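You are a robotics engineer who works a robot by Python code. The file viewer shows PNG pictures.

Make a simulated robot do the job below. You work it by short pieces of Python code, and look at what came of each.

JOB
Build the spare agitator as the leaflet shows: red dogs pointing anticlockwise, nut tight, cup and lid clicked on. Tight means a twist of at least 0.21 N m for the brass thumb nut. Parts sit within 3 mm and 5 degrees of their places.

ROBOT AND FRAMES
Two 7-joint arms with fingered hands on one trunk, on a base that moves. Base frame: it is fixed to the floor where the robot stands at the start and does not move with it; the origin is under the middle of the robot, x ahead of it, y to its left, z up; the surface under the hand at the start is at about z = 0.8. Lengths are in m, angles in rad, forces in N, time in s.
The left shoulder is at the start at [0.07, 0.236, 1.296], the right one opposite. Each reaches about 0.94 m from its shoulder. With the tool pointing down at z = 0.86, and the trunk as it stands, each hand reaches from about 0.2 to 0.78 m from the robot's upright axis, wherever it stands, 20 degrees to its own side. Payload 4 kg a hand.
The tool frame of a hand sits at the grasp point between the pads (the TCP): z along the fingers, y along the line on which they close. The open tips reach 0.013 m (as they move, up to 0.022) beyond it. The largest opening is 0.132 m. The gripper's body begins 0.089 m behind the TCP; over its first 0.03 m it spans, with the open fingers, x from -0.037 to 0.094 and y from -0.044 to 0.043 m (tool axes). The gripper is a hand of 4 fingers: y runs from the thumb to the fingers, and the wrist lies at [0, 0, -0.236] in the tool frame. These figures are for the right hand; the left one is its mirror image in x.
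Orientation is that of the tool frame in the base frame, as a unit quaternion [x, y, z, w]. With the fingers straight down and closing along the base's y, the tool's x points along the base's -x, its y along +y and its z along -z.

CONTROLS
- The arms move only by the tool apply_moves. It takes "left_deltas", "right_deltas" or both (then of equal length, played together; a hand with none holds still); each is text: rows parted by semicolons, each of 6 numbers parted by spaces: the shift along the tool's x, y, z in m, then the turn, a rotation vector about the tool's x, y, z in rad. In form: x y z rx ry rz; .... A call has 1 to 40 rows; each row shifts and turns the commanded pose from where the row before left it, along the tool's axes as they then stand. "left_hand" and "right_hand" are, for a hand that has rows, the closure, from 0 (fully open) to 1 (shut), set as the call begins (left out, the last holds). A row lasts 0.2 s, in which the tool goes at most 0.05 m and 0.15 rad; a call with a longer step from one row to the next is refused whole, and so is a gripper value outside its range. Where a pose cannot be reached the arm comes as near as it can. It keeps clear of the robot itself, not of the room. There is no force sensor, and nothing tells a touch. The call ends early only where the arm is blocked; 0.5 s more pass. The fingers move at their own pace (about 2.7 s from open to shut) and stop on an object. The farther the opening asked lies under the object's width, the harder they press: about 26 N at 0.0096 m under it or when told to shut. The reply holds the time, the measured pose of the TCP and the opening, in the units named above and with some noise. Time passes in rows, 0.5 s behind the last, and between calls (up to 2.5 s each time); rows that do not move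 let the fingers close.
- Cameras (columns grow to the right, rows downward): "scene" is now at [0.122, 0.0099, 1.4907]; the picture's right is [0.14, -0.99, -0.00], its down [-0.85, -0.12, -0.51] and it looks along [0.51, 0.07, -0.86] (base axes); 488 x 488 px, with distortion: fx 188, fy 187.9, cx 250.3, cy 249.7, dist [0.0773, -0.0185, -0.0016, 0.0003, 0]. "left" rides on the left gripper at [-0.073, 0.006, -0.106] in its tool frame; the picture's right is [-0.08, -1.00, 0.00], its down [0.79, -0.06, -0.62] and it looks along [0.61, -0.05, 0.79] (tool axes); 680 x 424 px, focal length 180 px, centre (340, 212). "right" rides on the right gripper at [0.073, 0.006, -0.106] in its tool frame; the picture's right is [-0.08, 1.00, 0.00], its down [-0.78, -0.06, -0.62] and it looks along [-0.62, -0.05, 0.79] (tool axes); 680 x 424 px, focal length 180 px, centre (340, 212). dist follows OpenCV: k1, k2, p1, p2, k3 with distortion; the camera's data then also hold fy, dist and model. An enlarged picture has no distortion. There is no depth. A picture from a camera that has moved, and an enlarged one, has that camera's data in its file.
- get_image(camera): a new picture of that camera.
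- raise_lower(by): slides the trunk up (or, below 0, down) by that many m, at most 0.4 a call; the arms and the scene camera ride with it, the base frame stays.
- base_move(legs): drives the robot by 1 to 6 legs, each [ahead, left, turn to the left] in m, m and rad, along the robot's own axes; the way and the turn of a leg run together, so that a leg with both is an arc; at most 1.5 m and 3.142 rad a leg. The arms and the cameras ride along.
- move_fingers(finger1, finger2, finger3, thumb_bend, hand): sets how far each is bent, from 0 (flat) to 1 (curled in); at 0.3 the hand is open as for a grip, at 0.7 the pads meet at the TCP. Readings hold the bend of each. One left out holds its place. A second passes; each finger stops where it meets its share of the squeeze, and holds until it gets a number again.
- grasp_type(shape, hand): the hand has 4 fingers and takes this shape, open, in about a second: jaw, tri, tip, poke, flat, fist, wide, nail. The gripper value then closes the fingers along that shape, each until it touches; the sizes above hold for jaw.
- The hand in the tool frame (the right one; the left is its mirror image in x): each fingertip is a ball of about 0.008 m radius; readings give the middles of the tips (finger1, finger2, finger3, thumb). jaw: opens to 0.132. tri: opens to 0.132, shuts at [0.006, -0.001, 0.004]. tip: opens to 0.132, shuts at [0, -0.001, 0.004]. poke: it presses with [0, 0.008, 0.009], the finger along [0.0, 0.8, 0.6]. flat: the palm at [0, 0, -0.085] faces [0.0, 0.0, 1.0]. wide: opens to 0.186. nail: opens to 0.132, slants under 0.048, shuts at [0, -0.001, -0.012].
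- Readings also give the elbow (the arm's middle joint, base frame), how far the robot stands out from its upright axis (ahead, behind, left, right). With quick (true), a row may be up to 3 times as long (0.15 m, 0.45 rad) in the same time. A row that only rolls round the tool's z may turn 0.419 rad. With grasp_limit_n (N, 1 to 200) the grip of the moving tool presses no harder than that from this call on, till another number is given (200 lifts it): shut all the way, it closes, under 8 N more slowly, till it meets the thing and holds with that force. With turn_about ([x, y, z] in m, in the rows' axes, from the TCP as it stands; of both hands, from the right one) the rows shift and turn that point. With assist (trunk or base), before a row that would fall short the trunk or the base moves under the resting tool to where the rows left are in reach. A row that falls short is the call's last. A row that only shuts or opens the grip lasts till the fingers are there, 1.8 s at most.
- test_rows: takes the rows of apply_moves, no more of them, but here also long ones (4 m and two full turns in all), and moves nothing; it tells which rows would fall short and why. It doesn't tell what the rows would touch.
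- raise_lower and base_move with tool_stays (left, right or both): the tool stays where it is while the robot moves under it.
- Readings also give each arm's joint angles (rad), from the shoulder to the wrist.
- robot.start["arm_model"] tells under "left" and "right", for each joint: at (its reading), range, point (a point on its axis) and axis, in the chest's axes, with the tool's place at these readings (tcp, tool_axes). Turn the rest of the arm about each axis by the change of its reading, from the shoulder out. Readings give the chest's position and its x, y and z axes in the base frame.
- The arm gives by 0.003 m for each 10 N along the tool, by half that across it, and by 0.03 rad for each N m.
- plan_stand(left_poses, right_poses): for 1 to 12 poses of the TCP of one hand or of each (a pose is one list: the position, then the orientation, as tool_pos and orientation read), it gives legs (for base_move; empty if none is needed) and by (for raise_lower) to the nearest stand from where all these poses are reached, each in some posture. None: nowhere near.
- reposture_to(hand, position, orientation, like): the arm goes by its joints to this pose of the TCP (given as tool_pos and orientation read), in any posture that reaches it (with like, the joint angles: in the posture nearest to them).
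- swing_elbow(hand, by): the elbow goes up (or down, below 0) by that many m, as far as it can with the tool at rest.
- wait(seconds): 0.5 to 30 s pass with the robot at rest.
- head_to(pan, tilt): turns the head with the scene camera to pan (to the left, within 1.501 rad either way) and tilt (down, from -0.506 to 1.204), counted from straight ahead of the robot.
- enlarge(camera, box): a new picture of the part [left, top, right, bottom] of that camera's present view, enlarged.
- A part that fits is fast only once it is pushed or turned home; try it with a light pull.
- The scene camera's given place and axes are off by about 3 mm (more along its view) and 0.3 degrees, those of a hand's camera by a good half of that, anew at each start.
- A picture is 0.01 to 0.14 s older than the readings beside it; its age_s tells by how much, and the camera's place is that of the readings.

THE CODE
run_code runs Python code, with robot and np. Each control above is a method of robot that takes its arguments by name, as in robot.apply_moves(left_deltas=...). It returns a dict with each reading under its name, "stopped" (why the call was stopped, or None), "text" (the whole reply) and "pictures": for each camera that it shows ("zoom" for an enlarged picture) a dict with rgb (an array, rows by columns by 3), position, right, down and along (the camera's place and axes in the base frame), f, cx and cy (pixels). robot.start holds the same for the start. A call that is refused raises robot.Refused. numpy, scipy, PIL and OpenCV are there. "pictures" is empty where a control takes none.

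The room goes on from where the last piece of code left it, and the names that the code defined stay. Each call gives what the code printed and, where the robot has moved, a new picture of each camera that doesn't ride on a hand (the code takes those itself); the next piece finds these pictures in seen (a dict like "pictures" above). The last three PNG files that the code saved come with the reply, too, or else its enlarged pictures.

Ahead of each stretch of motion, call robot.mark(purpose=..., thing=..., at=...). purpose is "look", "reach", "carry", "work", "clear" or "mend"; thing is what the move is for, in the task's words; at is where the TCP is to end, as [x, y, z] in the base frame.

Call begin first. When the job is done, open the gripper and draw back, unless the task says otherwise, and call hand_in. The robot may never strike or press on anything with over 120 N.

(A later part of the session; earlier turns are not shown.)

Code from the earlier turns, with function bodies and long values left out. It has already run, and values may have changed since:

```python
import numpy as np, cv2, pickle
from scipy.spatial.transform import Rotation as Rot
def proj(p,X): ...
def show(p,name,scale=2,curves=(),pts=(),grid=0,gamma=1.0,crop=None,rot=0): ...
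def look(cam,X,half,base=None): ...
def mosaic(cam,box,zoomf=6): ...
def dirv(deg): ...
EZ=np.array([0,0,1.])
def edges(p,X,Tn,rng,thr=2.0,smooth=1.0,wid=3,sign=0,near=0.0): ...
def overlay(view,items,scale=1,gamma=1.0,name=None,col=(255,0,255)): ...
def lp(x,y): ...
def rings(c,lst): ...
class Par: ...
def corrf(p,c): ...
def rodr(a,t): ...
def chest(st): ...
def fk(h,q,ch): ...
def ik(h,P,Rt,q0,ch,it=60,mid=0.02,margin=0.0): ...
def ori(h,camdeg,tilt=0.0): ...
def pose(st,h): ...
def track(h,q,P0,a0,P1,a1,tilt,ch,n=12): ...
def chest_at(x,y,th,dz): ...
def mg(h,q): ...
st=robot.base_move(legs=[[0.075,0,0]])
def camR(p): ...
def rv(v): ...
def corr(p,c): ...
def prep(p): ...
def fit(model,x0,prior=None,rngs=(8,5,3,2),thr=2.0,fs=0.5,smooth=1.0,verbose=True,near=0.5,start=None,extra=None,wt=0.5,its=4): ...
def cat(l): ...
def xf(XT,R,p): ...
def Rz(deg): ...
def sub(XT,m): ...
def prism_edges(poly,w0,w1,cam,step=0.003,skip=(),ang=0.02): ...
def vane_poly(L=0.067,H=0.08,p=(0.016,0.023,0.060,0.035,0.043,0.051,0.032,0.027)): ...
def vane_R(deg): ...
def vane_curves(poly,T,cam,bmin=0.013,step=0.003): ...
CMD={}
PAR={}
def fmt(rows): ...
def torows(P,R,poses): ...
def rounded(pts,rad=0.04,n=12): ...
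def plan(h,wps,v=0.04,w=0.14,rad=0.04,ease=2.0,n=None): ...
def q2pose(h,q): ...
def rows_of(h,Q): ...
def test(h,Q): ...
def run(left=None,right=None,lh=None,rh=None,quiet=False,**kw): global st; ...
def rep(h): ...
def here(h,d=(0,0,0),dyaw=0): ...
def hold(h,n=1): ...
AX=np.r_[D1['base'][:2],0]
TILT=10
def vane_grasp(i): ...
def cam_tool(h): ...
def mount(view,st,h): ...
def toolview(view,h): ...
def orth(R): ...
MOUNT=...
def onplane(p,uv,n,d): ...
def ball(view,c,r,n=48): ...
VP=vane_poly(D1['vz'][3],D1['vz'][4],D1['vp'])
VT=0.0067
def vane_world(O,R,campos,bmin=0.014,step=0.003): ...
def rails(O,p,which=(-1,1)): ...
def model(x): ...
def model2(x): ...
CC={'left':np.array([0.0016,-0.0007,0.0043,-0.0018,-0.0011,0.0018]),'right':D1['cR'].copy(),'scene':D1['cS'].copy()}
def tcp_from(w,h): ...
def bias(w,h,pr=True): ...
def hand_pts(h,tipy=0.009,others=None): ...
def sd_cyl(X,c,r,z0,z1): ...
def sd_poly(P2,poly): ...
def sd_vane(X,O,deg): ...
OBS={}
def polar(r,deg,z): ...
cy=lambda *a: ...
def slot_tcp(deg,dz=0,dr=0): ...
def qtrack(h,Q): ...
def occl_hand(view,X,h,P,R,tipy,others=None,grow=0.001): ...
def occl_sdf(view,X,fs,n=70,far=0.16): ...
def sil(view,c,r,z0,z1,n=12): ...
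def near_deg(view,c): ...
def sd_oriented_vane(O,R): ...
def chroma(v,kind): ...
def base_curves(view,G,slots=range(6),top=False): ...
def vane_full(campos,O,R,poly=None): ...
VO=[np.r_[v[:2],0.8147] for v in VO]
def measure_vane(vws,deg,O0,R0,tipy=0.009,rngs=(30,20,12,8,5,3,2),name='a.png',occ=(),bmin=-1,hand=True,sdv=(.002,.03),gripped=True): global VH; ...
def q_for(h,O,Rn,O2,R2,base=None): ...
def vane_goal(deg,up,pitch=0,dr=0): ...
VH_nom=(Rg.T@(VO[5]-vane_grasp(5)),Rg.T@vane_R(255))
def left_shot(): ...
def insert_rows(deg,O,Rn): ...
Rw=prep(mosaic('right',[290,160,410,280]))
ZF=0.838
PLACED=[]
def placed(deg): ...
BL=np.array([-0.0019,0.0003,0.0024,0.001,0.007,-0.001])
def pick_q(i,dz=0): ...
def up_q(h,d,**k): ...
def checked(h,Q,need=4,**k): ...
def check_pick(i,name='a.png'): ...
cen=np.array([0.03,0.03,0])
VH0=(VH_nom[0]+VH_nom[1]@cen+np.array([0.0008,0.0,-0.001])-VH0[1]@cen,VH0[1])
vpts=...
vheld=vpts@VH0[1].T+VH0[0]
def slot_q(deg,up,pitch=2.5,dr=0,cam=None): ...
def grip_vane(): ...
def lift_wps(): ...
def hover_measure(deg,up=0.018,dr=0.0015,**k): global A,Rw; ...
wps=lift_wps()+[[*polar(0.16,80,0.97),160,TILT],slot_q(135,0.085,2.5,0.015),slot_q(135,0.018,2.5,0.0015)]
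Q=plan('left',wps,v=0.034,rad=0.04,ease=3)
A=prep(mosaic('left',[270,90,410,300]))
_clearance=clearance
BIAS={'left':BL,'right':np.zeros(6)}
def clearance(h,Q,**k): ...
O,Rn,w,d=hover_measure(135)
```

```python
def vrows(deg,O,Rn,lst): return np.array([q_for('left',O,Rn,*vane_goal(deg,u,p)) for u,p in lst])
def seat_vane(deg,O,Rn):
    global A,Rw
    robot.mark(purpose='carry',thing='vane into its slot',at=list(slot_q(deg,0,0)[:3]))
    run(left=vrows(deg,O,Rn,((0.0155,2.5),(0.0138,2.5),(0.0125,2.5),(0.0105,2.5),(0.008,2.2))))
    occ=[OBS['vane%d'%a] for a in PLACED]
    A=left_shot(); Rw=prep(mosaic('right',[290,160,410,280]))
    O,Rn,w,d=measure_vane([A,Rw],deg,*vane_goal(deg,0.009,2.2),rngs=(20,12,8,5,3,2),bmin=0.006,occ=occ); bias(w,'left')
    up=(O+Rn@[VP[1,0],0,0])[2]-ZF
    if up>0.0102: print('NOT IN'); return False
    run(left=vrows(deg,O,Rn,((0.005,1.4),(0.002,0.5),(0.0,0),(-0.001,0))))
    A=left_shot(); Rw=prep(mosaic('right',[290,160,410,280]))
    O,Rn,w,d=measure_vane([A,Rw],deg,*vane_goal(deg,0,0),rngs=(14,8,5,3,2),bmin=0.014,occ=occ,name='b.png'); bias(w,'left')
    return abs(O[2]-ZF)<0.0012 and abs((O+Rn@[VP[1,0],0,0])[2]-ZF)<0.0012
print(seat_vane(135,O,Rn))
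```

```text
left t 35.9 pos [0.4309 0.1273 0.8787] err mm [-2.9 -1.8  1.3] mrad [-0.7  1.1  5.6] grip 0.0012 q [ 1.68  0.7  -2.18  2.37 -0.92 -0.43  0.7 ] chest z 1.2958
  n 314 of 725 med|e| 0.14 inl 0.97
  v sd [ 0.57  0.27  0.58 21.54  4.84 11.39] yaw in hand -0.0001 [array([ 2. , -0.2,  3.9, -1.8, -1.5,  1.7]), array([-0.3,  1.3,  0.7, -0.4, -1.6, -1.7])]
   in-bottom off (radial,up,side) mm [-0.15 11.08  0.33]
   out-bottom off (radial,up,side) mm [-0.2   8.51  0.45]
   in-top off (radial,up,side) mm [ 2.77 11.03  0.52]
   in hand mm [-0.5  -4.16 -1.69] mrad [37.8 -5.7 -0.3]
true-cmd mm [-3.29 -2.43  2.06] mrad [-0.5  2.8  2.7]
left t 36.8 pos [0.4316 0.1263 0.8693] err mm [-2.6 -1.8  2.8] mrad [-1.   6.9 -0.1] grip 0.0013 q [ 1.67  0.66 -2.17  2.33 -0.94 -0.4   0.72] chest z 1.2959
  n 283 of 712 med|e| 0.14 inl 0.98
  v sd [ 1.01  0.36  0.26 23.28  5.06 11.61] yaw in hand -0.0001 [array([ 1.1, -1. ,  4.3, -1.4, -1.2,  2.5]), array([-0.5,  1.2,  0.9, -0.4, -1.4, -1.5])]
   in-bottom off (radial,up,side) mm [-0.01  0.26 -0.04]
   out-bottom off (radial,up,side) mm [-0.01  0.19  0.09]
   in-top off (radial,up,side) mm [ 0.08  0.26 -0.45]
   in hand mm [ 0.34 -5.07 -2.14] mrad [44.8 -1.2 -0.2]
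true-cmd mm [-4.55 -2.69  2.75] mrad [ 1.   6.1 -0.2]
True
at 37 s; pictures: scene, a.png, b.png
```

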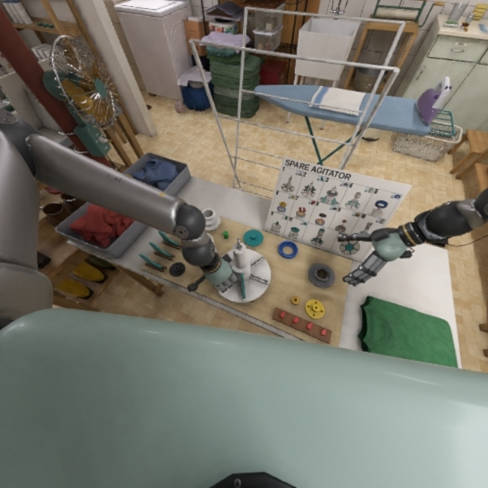

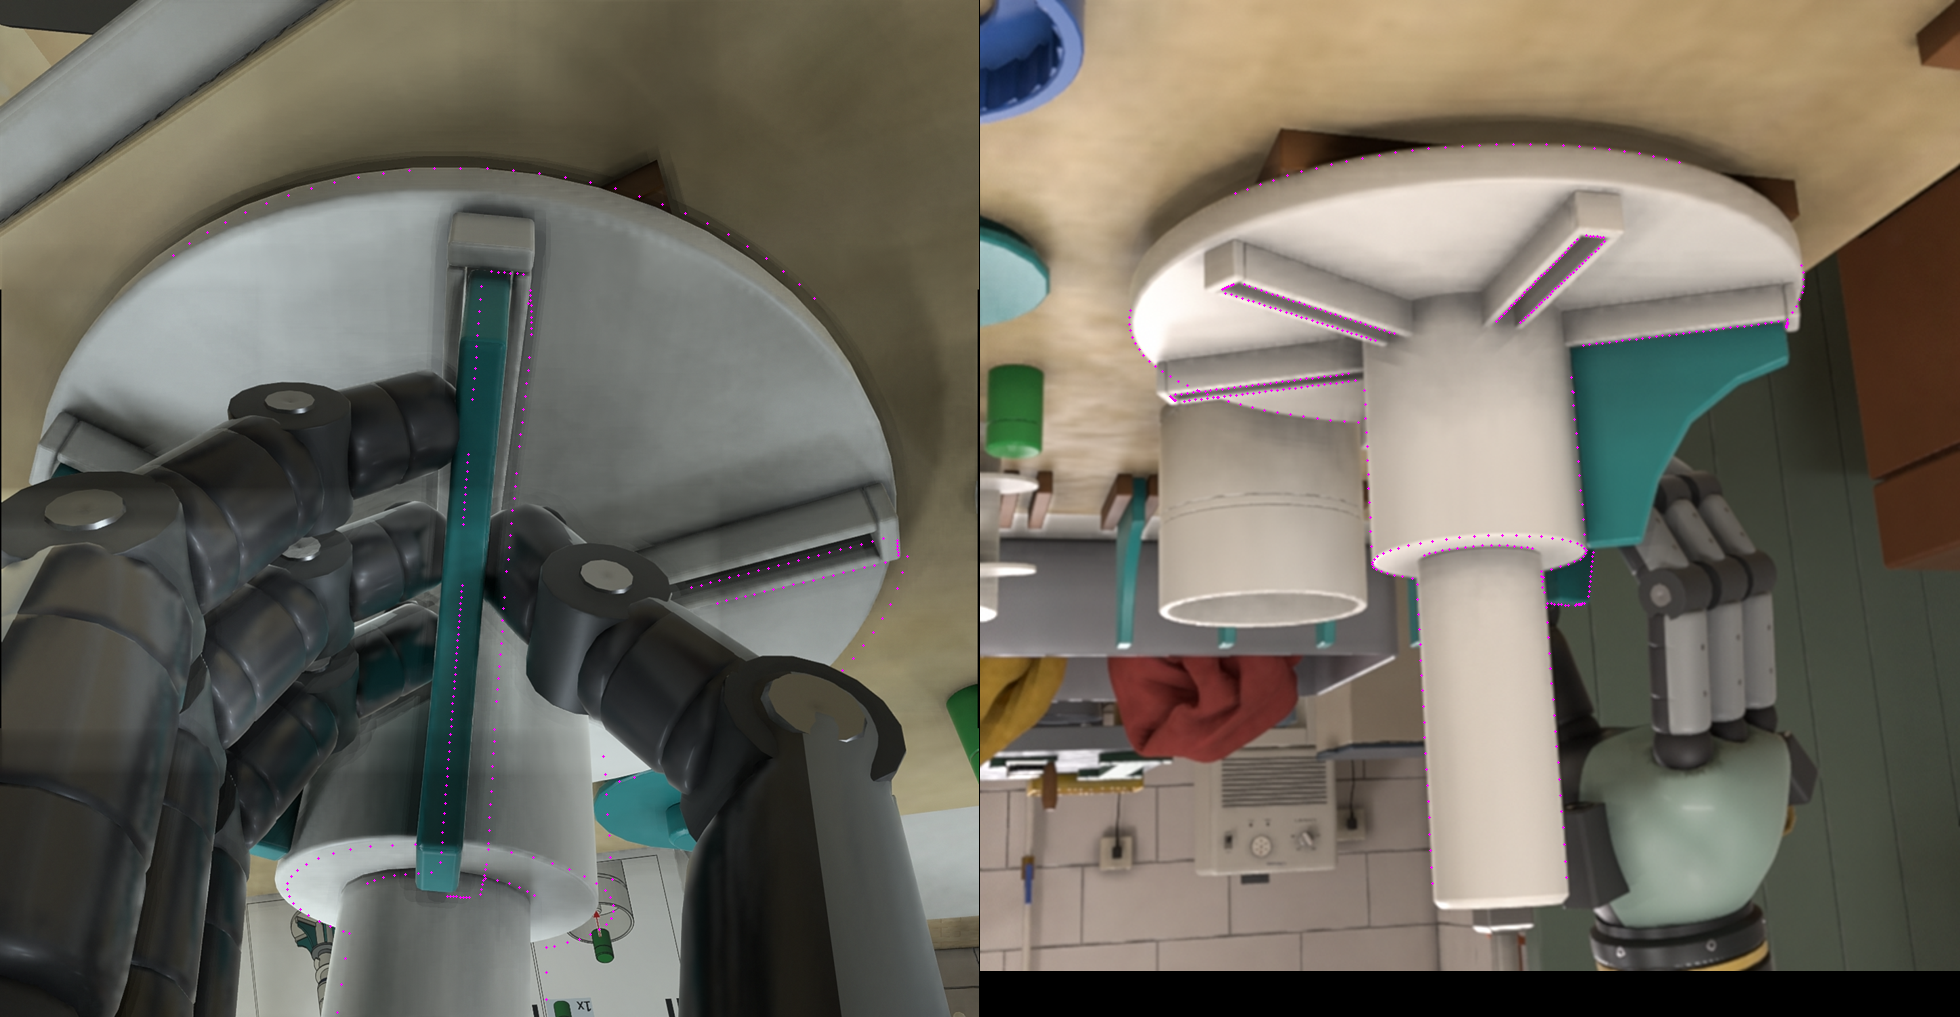

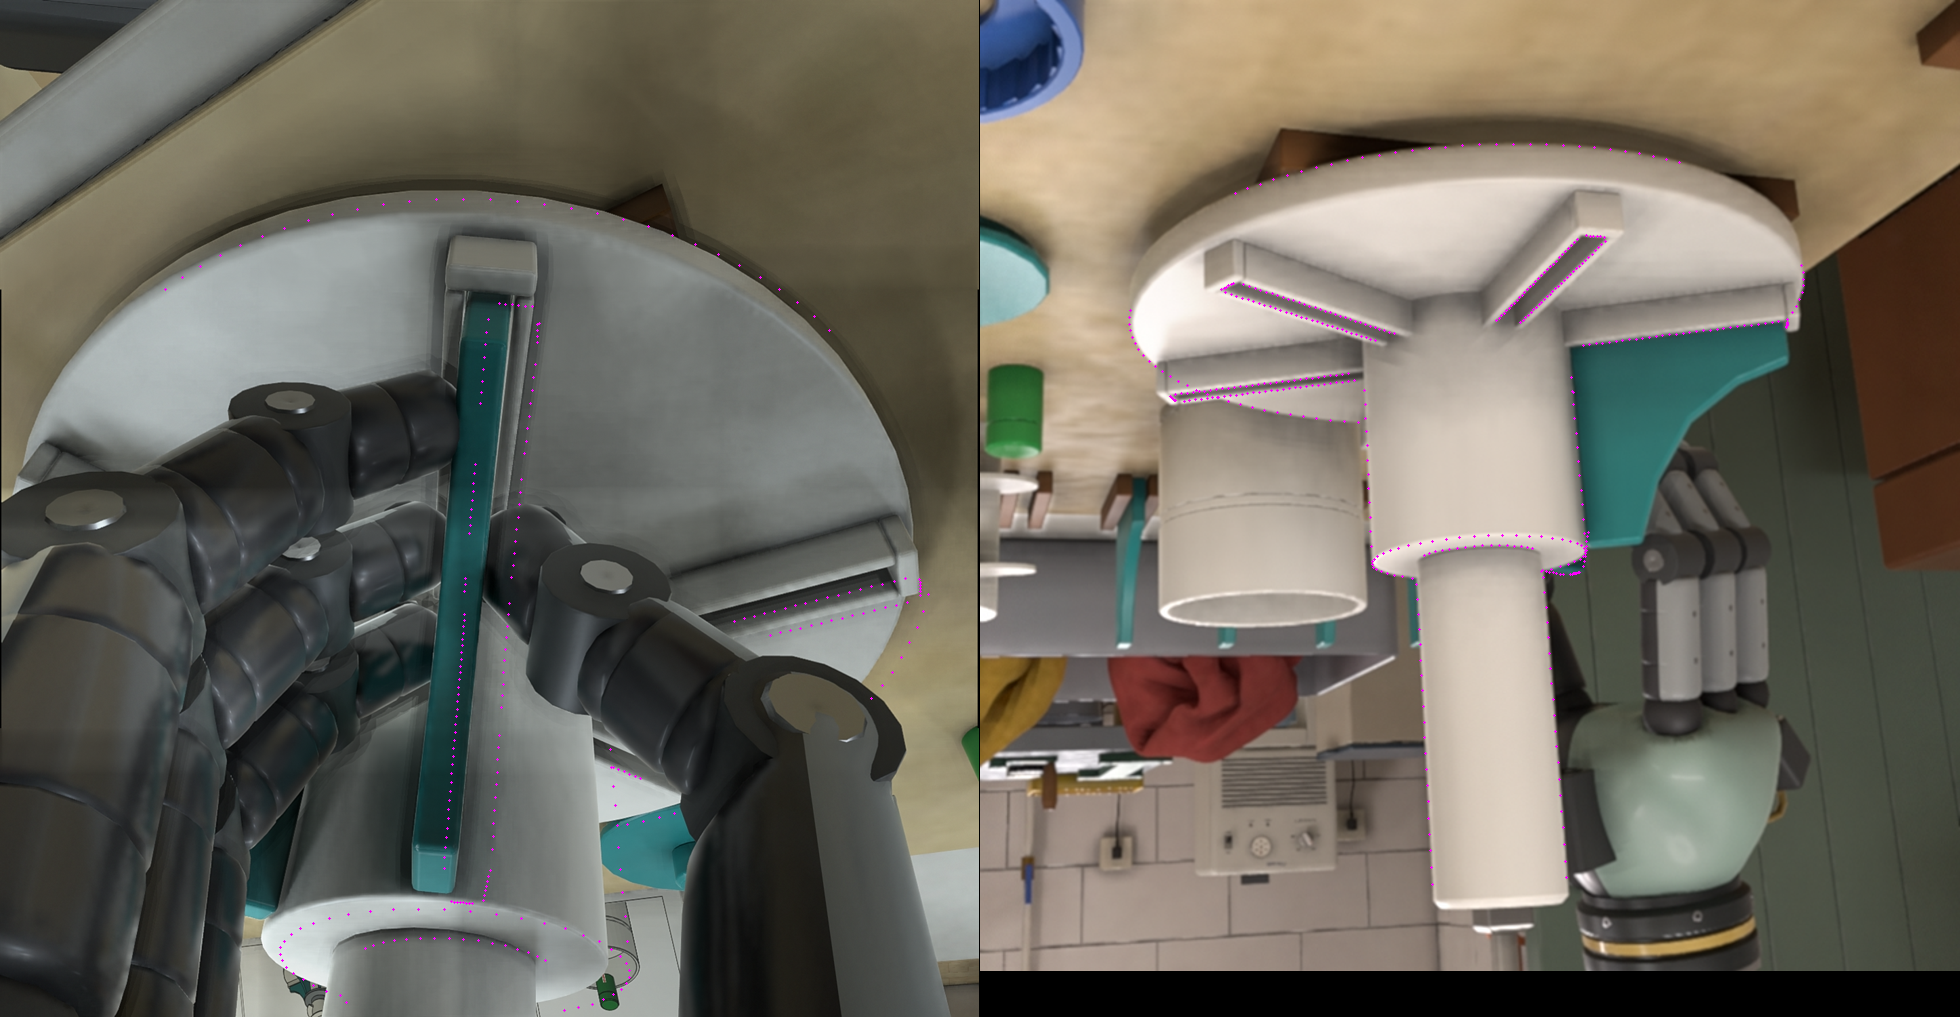

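```python
def cmd_view(v,h=None):
    h=h or v['cam']; P,R=CMD[h]; P=P+BIAS[h][:3]; R=rv(BIAS[h][3:])@R; q=dict(v)
    q['rep']=(v['position'],camR(v)); q['position']=P+R@MOUNT[h][0]; q['_R']=R@MOUNT[h][1]; q['right'],q['down'],q['along']=q['_R'].T; return q
def left_shot(): return cmd_view(prep(mosaic('left',[225,62,465,312])))
A=cmd_view(A)
O,Rn,w,d=measure_vane([A,Rw],135,*vane_goal(135,0,0),rngs=(20,14,8,5,3,2),bmin=0.014,occ=[OBS['vane195']]); bias(w,'left')
```

```text
n 393 of 719 med|e| 0.15 inl 0.97
  v sd [0.3  0.2  0.07 2.52 2.48 8.8 ] yaw in hand -0.0009 [array([ 1.3,  1.3,  3.4, -2.1, -0.5,  3.4]), array([-0.5,  1.2,  0.8, -0.3, -1.5, -1.5])]
   in-bottom off (radial,up,side) mm [-1.11  0.59  0.41]
   out-bottom off (radial,up,side) mm [-1.11  0.64  0.36]
   in-top off (radial,up,side) mm [-1.16  0.57 -1.41]
   in hand mm [ 0.78 -0.96 -0.44] mrad [62.6 -2.7 -1. ]
true-cmd mm [-1.4  -0.2   4.56] mrad [ 2.   5.6 -1.6]
at 37 s; pictures: a.png
```

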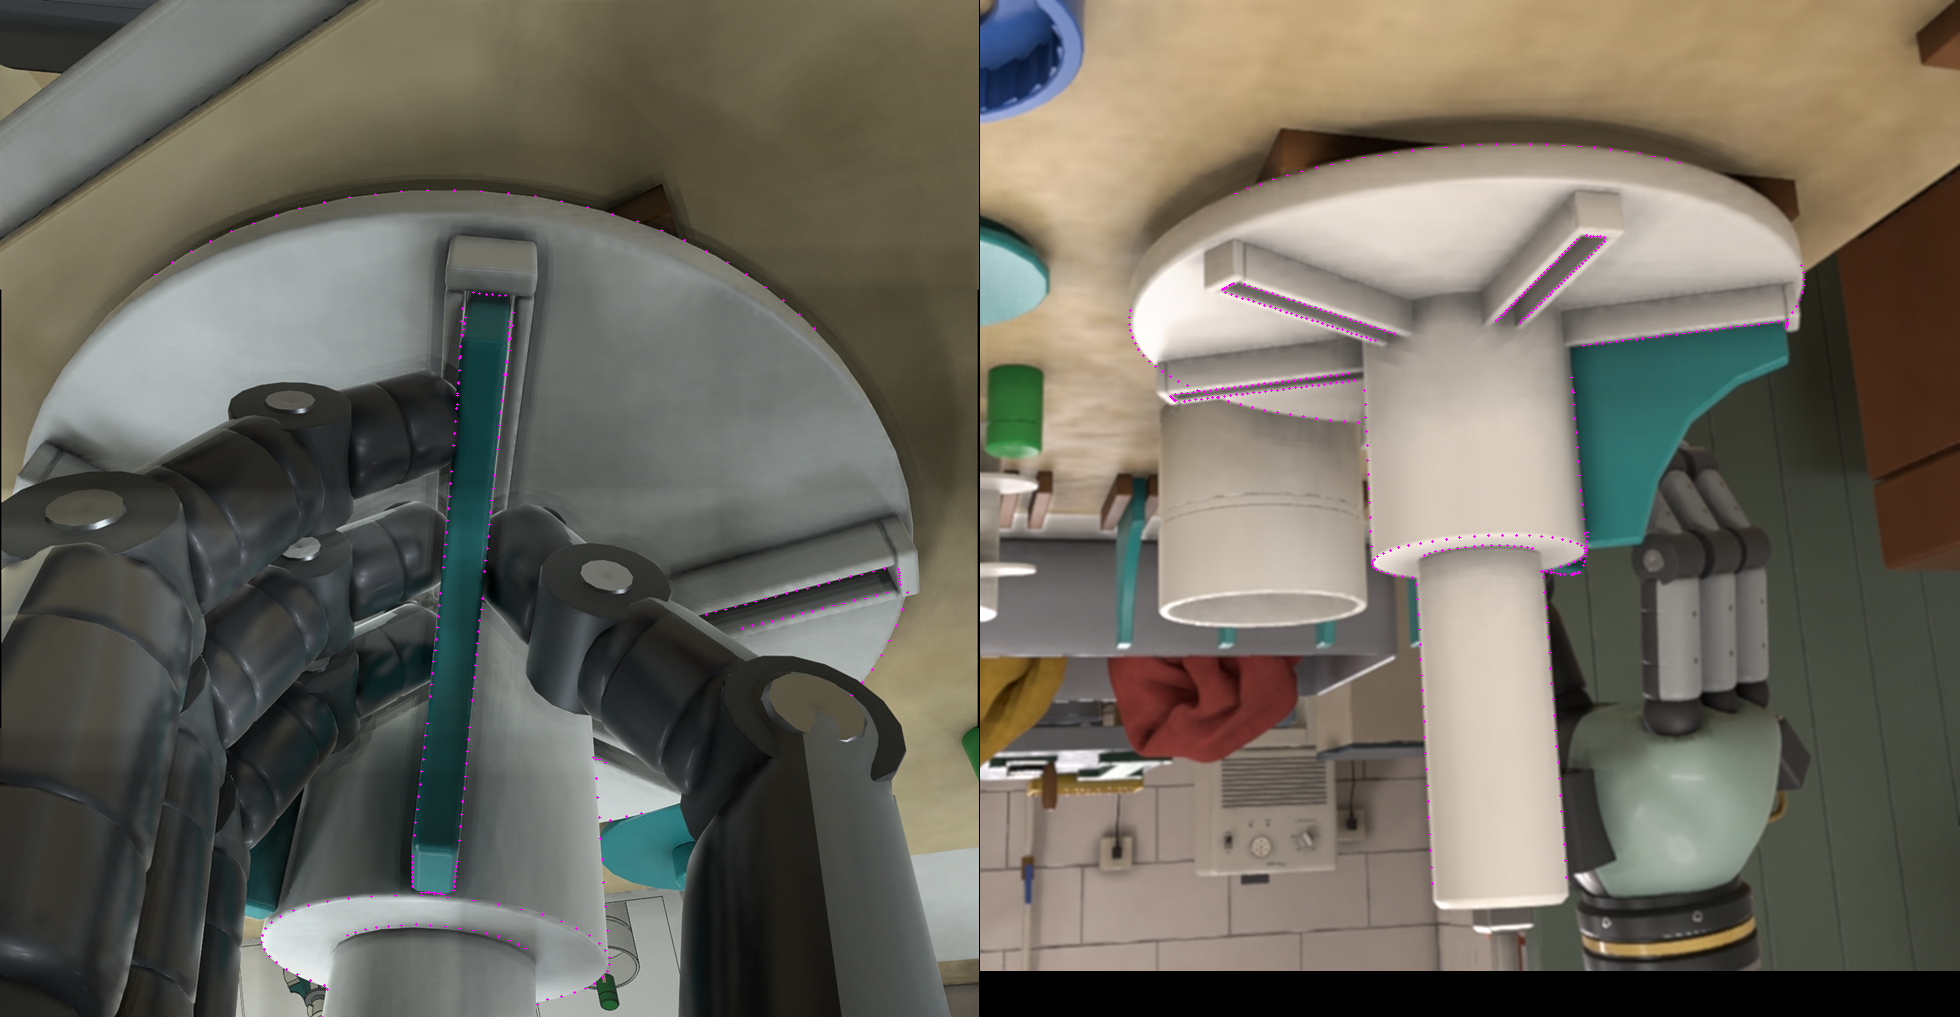

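```python
def check_pick(i,name='c.png'):
    A=cmd_view(prep(mosaic('left',[260,90,430,300])))
    js=[j for j in(i,i-1) if j>=0]
    tv=chroma(A,'teal'); P,R=pose(st,'left'); w0=corr(A,CC['left']); l=[]
    for j in js:
        VX=vane_full(w0['position'],VO[j],vane_R(255)); XT=xf(sub(VX,VX[0][:,1]>0.012),vane_R(255),VO[j])
        l.append(XT if j==i else sub(XT,~occl_hand(w0,XT[0],'left',P,R,0.022)))
    XT=cat(l)
    def model(x): w=corr(A,x); w['_f']=tv['_f']; return [(w,XT)]
    x=fit(model,CC['left'],[.001]*3+[.0025]*3,rngs=(25,14,8,5,3)); w=corr(A,x); p,R=tcp_from(w,'left')
    print('  TCP off (along,up,side) mm',((p-vane_grasp(i))@vane_R(255)*1000).round(2)); bias(w,'left')
    if name: overlay(w,[XT],0.6,name=name)
    return (p-vane_grasp(i))@vane_R(255)
def out_wp(deg,tilt=TILT):
    p=PAR['left']; return np.r_[p[:3]+dirv(deg)*0.02+EZ*0.07,p[3],tilt,p[5:]*0.5]
def fetch(i,wps):
    Q=np.vstack([hold('left',2),plan('left',wps+[pick_q(i,0.115),pick_q(i)],v=0.038,rad=0.035,ease=2.5)]); print(len(Q))
    checked('left',Q,need=2.5,tipy=0.021,skip=('board',))
    robot.mark(purpose='reach',thing='next vane in the rack',at=list(vane_grasp(i)))
    run(left=Q,lh=0.81)
    off=check_pick(i); assert abs(off[2])<0.0015 and abs(off[0])<0.0025
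    run(left=hold('left',1),lh=1.0,grasp_limit_n=15); print(st['left_fingertips'])
    assert 0.0005<st['left_grip_width']<0.008
    del OBS['rack%d'%i]
def carry(deg,wps,cam=None):
    Q=plan('left',lift_wps()+wps+[slot_q(deg,0.085,2.5,0.015,cam),slot_q(deg,0.018,2.5,0.0015,cam)],v=0.034,rad=0.04,ease=3); print(len(Q))
    checked('left',Q,need=1.5,held=vheld,skip=('board',))
    robot.mark(purpose='carry',thing='vane to its slot',at=list(slot_q(deg,0,0)[:3]))
    run(left=Q)
placed(135)
fetch(3,[out_wp(135),[*polar(0.17,100,0.965),175,TILT]])
carry(75,[[*polar(0.16,72,0.97),110,TILT]])
O,Rn,w,d=hover_measure(75); b=bias(w,'left')
```

```text
24
  clear: [(np.float64(6.5), 'hub', 'row0', '[23, 21, 5]'), (np.float64(7.8), 'vane135', 'row0', '[0, -22, 4]'), (np.float64(8.0), 'vane195', 'row0', '[23, 39, -16]'), (np.float64(9.2), 'rack3', 'row22', '[0, -22, 4]')]
left t 43.0 pos [0.6312 0.3807 0.8469] err mm [-3.2 -0.5  1.6] mrad [-0.4 -0.3  4.4] grip 0.0248 q [ 1.59  0.81 -2.06  1.51 -1.17 -0.12  2.02] chest z 1.2959
  n 83 of 116 med|e| 0.21 inl 0.95
  TCP off (along,up,side) mm [ 0.24 -0.43  1.27]
true-cmd mm [-3.19  0.39  1.97] mrad [0.4 6.9 6.4]
left t 44.5 pos [0.6316 0.3803 0.8468] err mm [-2.8 -0.9  1.5] mrad [-1.5  1.4  2.9] grip 0.0039 q [ 1.59  0.81 -2.06  1.51 -1.17 -0.12  2.02] chest z 1.2958
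[[-0.0233, 0.0084, 0.005], [-0.0004, 0.0091, 0.0051], [0.0228, 0.0082, 0.0046], [-0.0003, -0.013, 0.0031]]
30
  clear: [(np.float64(2.7), 'hub', 'row29', 'held'), (np.float64(13.0), 'rack2', 'row0', '[0, -40, -39]'), (np.float64(16.0), 'vane135', 'row29', '[23, 31, -15]'), (np.float64(16.7), 'shaft', 'row29', 'held')]
left t 51.0 pos [0.4979 0.1481 0.889 ] err mm [-2.1 -1.1  2. ] mrad [1.2 5.  0.5] grip 0.0025 q [ 1.74  0.7  -2.15  2.02 -0.94  0.09 -0.57] chest z 1.2968
  n 387 of 762 med|e| 0.14 inl 0.97
  v sd [0.13 0.14 0.09 2.51 2.83 9.66] yaw in hand -0.0018 [array([ 3. ,  0.2,  4.3, -2.6,  0.7,  3.6]), array([-0.5,  1.2,  0.7, -0.4, -1.4, -1.6])]
   in-bottom off (radial,up,side) mm [ 1.29 21.18  1.22]
   out-bottom off (radial,up,side) mm [ 1.22 18.34  1.46]
   in-top off (radial,up,side) mm [ 4.5  21.08  3.43]
   in hand mm [ 0.46 -0.51 -0.72] mrad [26.2 -1.7 -1.9]
true-cmd mm [-0.41 -0.7   3.06] mrad [-0.2  4.7 -0.7]
at 51 s; pictures: scene, c.png, a.png
```

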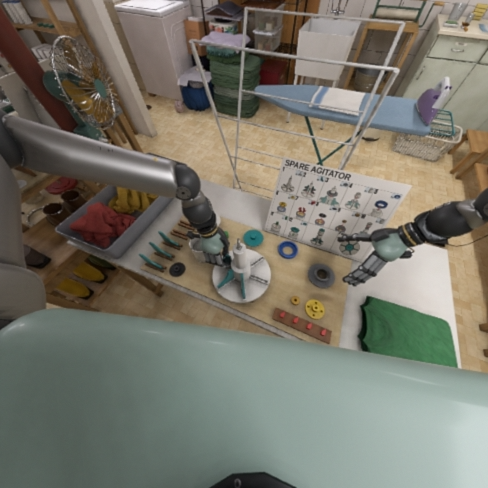

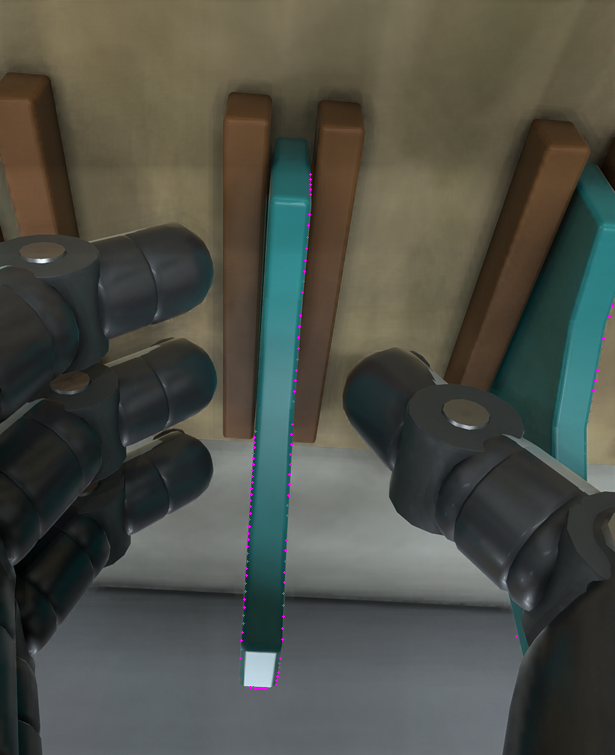

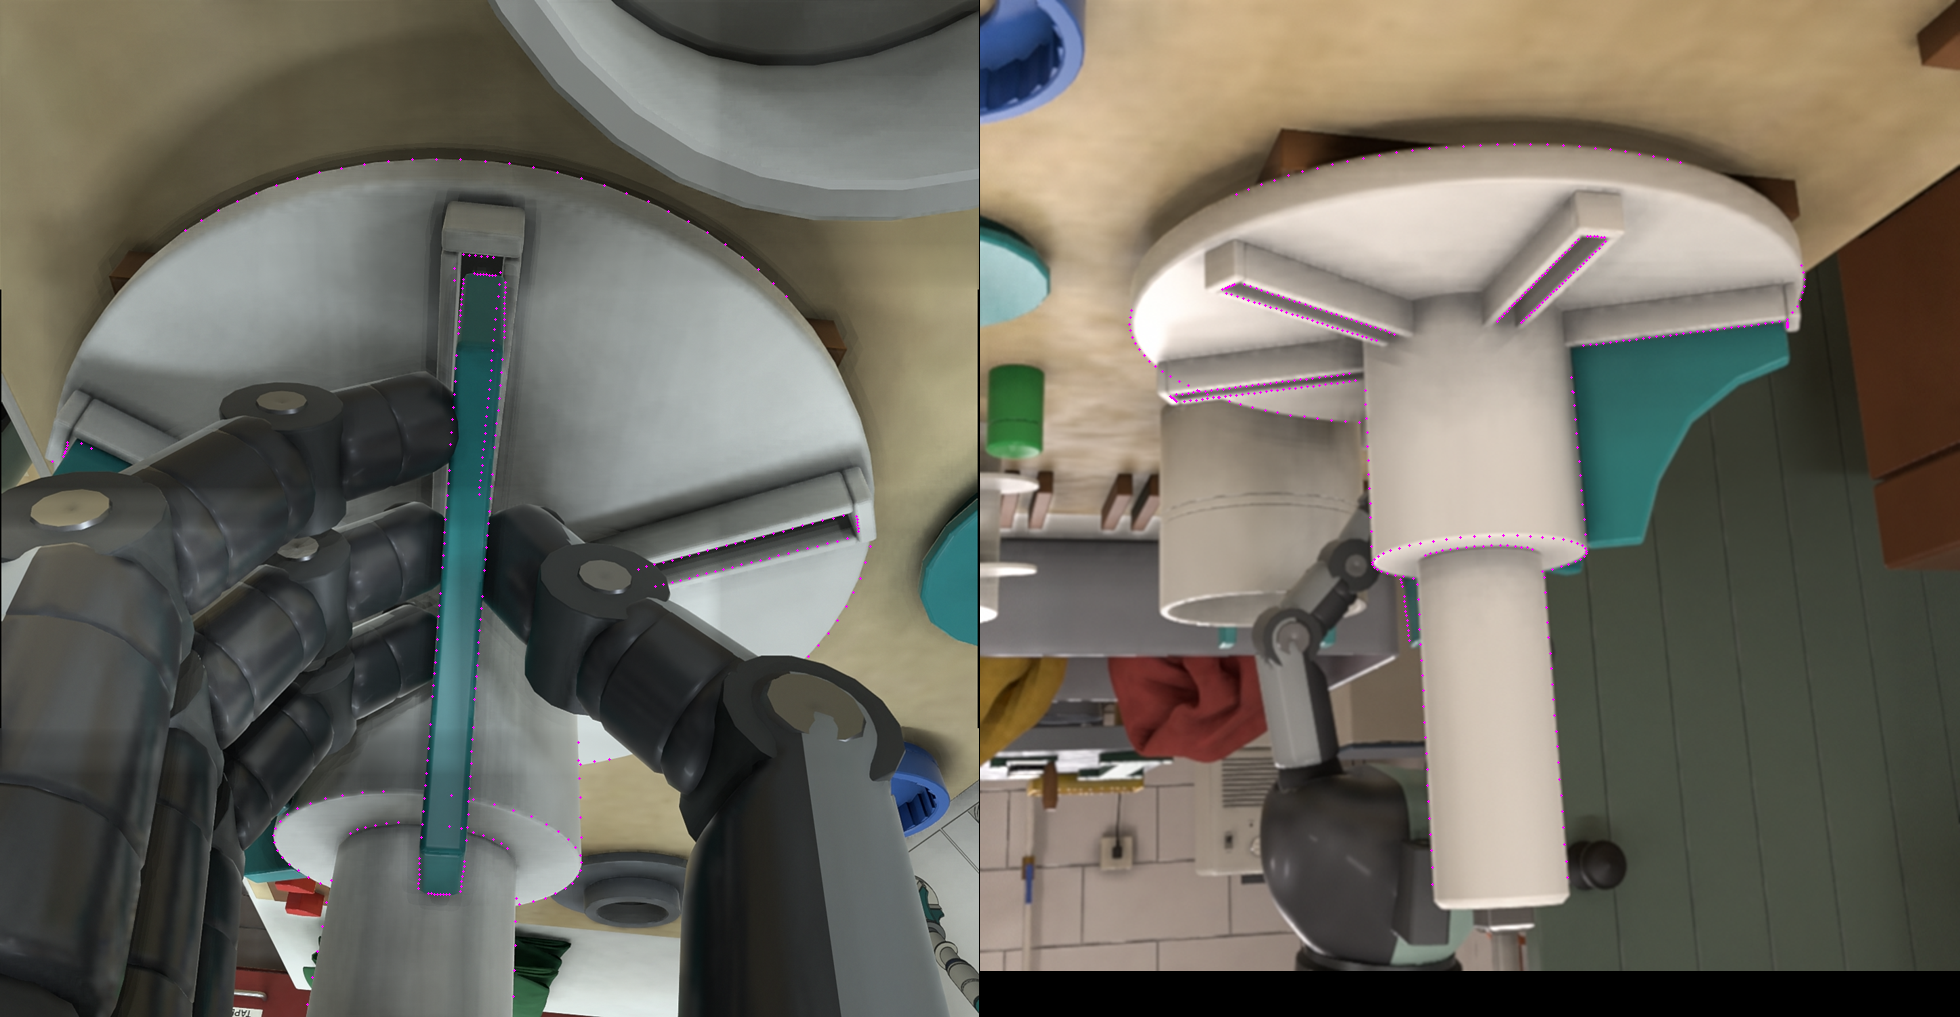

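```python
def seat_vane(deg,O,Rn):
    global A,Rw
    occ=[OBS['vane%d'%a] for a in PLACED]
    def meas(up,pitch,bmin,name):
        global A,Rw
        A=left_shot(); Rw=prep(mosaic('right',[290,160,410,280]))
        r=measure_vane([A,Rw],deg,*vane_goal(deg,up,pitch),rngs=(22,14,8,5,3,2),bmin=bmin,occ=occ,name=name); bias(r[2],'left'); return r[:2]
    def side(O,Rn): return [(O+Rn@[a,0,0]-AX)@vane_R(deg)[:,2] for a in(0,VP[1,0])]
    robot.mark(purpose='carry',thing='vane into its slot',at=list(slot_q(deg,0,0)[:3]))
    if max(map(abs,side(O,Rn)))>0.0006:
        run(left=vrows(deg,O,Rn,((0.016,2.5),(0.0142,2.5))))
        O,Rn=meas(0.0142,2.5,-1,None); lst=((0.0135,2.5),(0.0125,2.5),(0.0105,2.5),(0.008,2.2))
        if max(map(abs,side(O,Rn)))>0.0012: print('OFF'); return False
    else: lst=((0.0155,2.5),(0.0138,2.5),(0.0125,2.5),(0.0105,2.5),(0.008,2.2))
    run(left=vrows(deg,O,Rn,lst))
    O,Rn=meas(0.009,2.2,0.006,'a.png')
    up=(O+Rn@[VP[1,0],0,0])[2]-ZF
    if up>0.0098 or fit.n<330: print('NOT IN?'); return False
    run(left=vrows(deg,O,Rn,((0.005,1.4),(0.002,0.5),(0.0,0),(-0.0005,0))))
    O,Rn=meas(0,0,0.014,'b.png')
    return abs(O[2]-ZF)<0.0013 and abs((O+Rn@[VP[1,0],0,0])[2]-ZF)<0.0013
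print(seat_vane(75,O,Rn))
```

```text
left t 51.8 pos [0.4942 0.1472 0.8835] err mm [-3.4 -1.5  0.6] mrad [3.9 8.  0. ] grip 0.0027 q [ 1.73  0.71 -2.15  2.05 -0.92  0.04 -0.57] chest z 1.2968
  n 386 of 752 med|e| 0.15 inl 0.96
  v sd [0.11 0.12 0.08 2.57 2.83 9.22] yaw in hand -0.0017 [array([ 2.4, -0.2,  4.9, -1.9, -0.7,  2.4]), array([ 0.5,  2. ,  0.2, -1. , -0.4, -1.9])]
   in-bottom off (radial,up,side) mm [ 0.04 16.5  -0.76]
   out-bottom off (radial,up,side) mm [-0.03 13.55 -0.74]
   in-top off (radial,up,side) mm [ 3.39 16.43 -0.67]
   in hand mm [ 0.34 -0.51 -0.78] mrad [26.8 -0.7 -1.7]
true-cmd mm [-1.22 -0.63  2.38] mrad [ 0.8  6.3 -1. ]
left t 53.0 pos [0.4958 0.1466 0.8793] err mm [-2.5 -1.7  2.1] mrad [3.1 1.5 0.4] grip 0.0027 q [ 1.74  0.7  -2.17  2.05 -0.9   0.03 -0.56] chest z 1.2936
  n 400 of 724 med|e| 0.15 inl 0.97
  v sd [0.33 0.18 0.06 2.58 2.62 9.24] yaw in hand -0.0013 [array([ 2.5,  0.3,  4.9, -2.7,  0.3,  4.2]), array([ 0.3,  1.7,  0.1, -0.8, -0.5, -1.4])]
   in-bottom off (radial,up,side) mm [-1.39 10.6   0.26]
   out-bottom off (radial,up,side) mm [-1.44  8.06  0.38]
   in-top off (radial,up,side) mm [ 1.49 10.55  0.5 ]
   in hand mm [ 1.34 -0.68 -0.18] mrad [21.4 -1.9 -1.3]
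true-cmd mm [-1.07 -1.05  2.79] mrad [-0.4  4.4 -1.4]
left t 53.8 pos [0.4963 0.148  0.8696] err mm [-1.6 -0.7  2.2] mrad [-1.3  2.8 -3.8] grip 0.0027 q [ 1.73  0.67 -2.18  2.04 -0.92 -0.01 -0.54] chest z 1.2937
Traceback (most recent call last):
  File "code39", line 23, in <module>
    print(seat_vane(75,O,Rn))
          ~~~~~~~~~^^^^^^^^^
  File "code39", line 21, in seat_vane
    O,Rn=meas(0,0,0.014,'b.png')
         ~~~~^^^^^^^^^^^^^^^^^^^
  File "code39", line 8, in meas
    r=measure_vane([A,Rw],deg,*vane_goal(deg,up,pitch),rngs=(22,14,8,5,3,2),bmin=bmin,occ=occ,name=name); bias(r[2],'left'); return r[:2]
  File "code29", line 27, in measure_vane
    x=fit(model,pp.x,pp.sd,rngs=rngs,smooth=1.2,extra=extra); d=pp.d(x); m=model(x); O,Rn=vp_(d)
cv2.error: OpenCV(4.12.0) /io/opencv/modules/imgproc/src/imgwarp.cpp:1703: error: (-215:Assertion failed) !_map1.empty() in function 'remap'
at 54 s; pictures: scene, a.png
```

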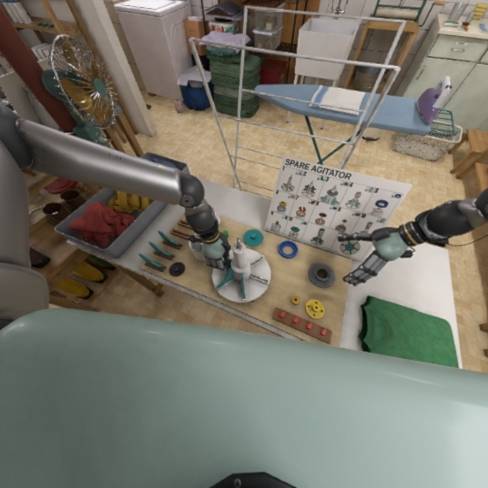

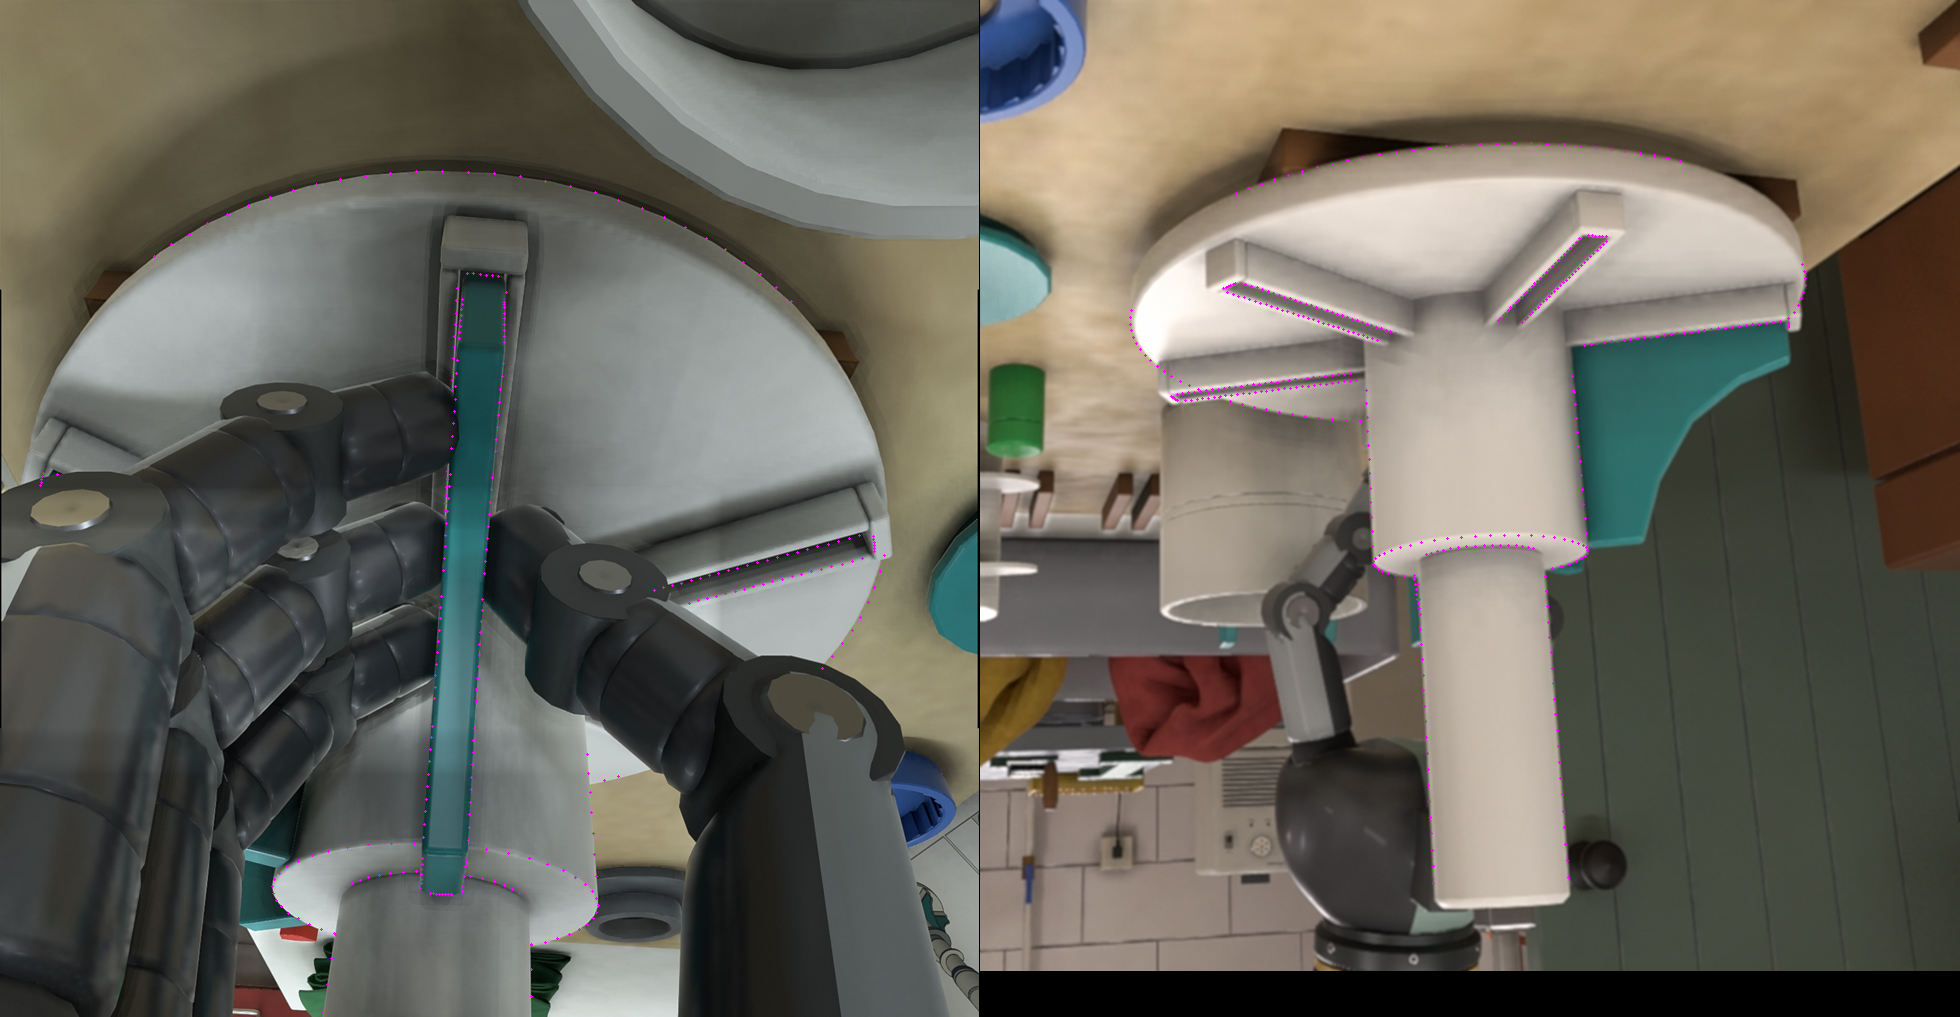

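```python
_edges=edges
def edges(p,X,Tn,*a,**k):
    if len(X)==0: return np.zeros((0,2)),np.zeros((0,2)),np.zeros(0,bool),np.zeros(0)
    return _edges(p,X,Tn,*a,**k)
_proj=proj
def proj(p,X):
    return np.zeros((0,2)) if np.size(X)==0 else _proj(p,X)
O,Rn,w,d=measure_vane([A,Rw],75,*vane_goal(75,0,0),rngs=(20,14,8,5,3,2),bmin=0.014,occ=[OBS['vane195'],OBS['vane135']]); bias(w,'left')
show(look('scene',polar(0.03,100,0.88),0.11),'b.png',2)
```

```text
n 358 of 700 med|e| 0.15 inl 0.98
  v sd [ 0.5   0.24  0.07  2.84  2.81 10.53] yaw in hand -0.0015 [array([ 2.2,  1. ,  4.6, -2.1,  0.2,  4.1]), array([ 0.3,  1.7, -0. , -0.9, -0.4, -1.6])]
   in-bottom off (radial,up,side) mm [-0.24  0.37 -0.08]
   out-bottom off (radial,up,side) mm [-0.24  0.22 -0.14]
   in-top off (radial,up,side) mm [-0.07  0.36 -0.46]
   in hand mm [ 1.38 -0.65 -0.2 ] mrad [26.7  0.9 -1.5]
true-cmd mm [-1.36 -1.22  3.51] mrad [ 0.2  4.6 -1.5]
at 54 s; pictures: a.png, b.png
```

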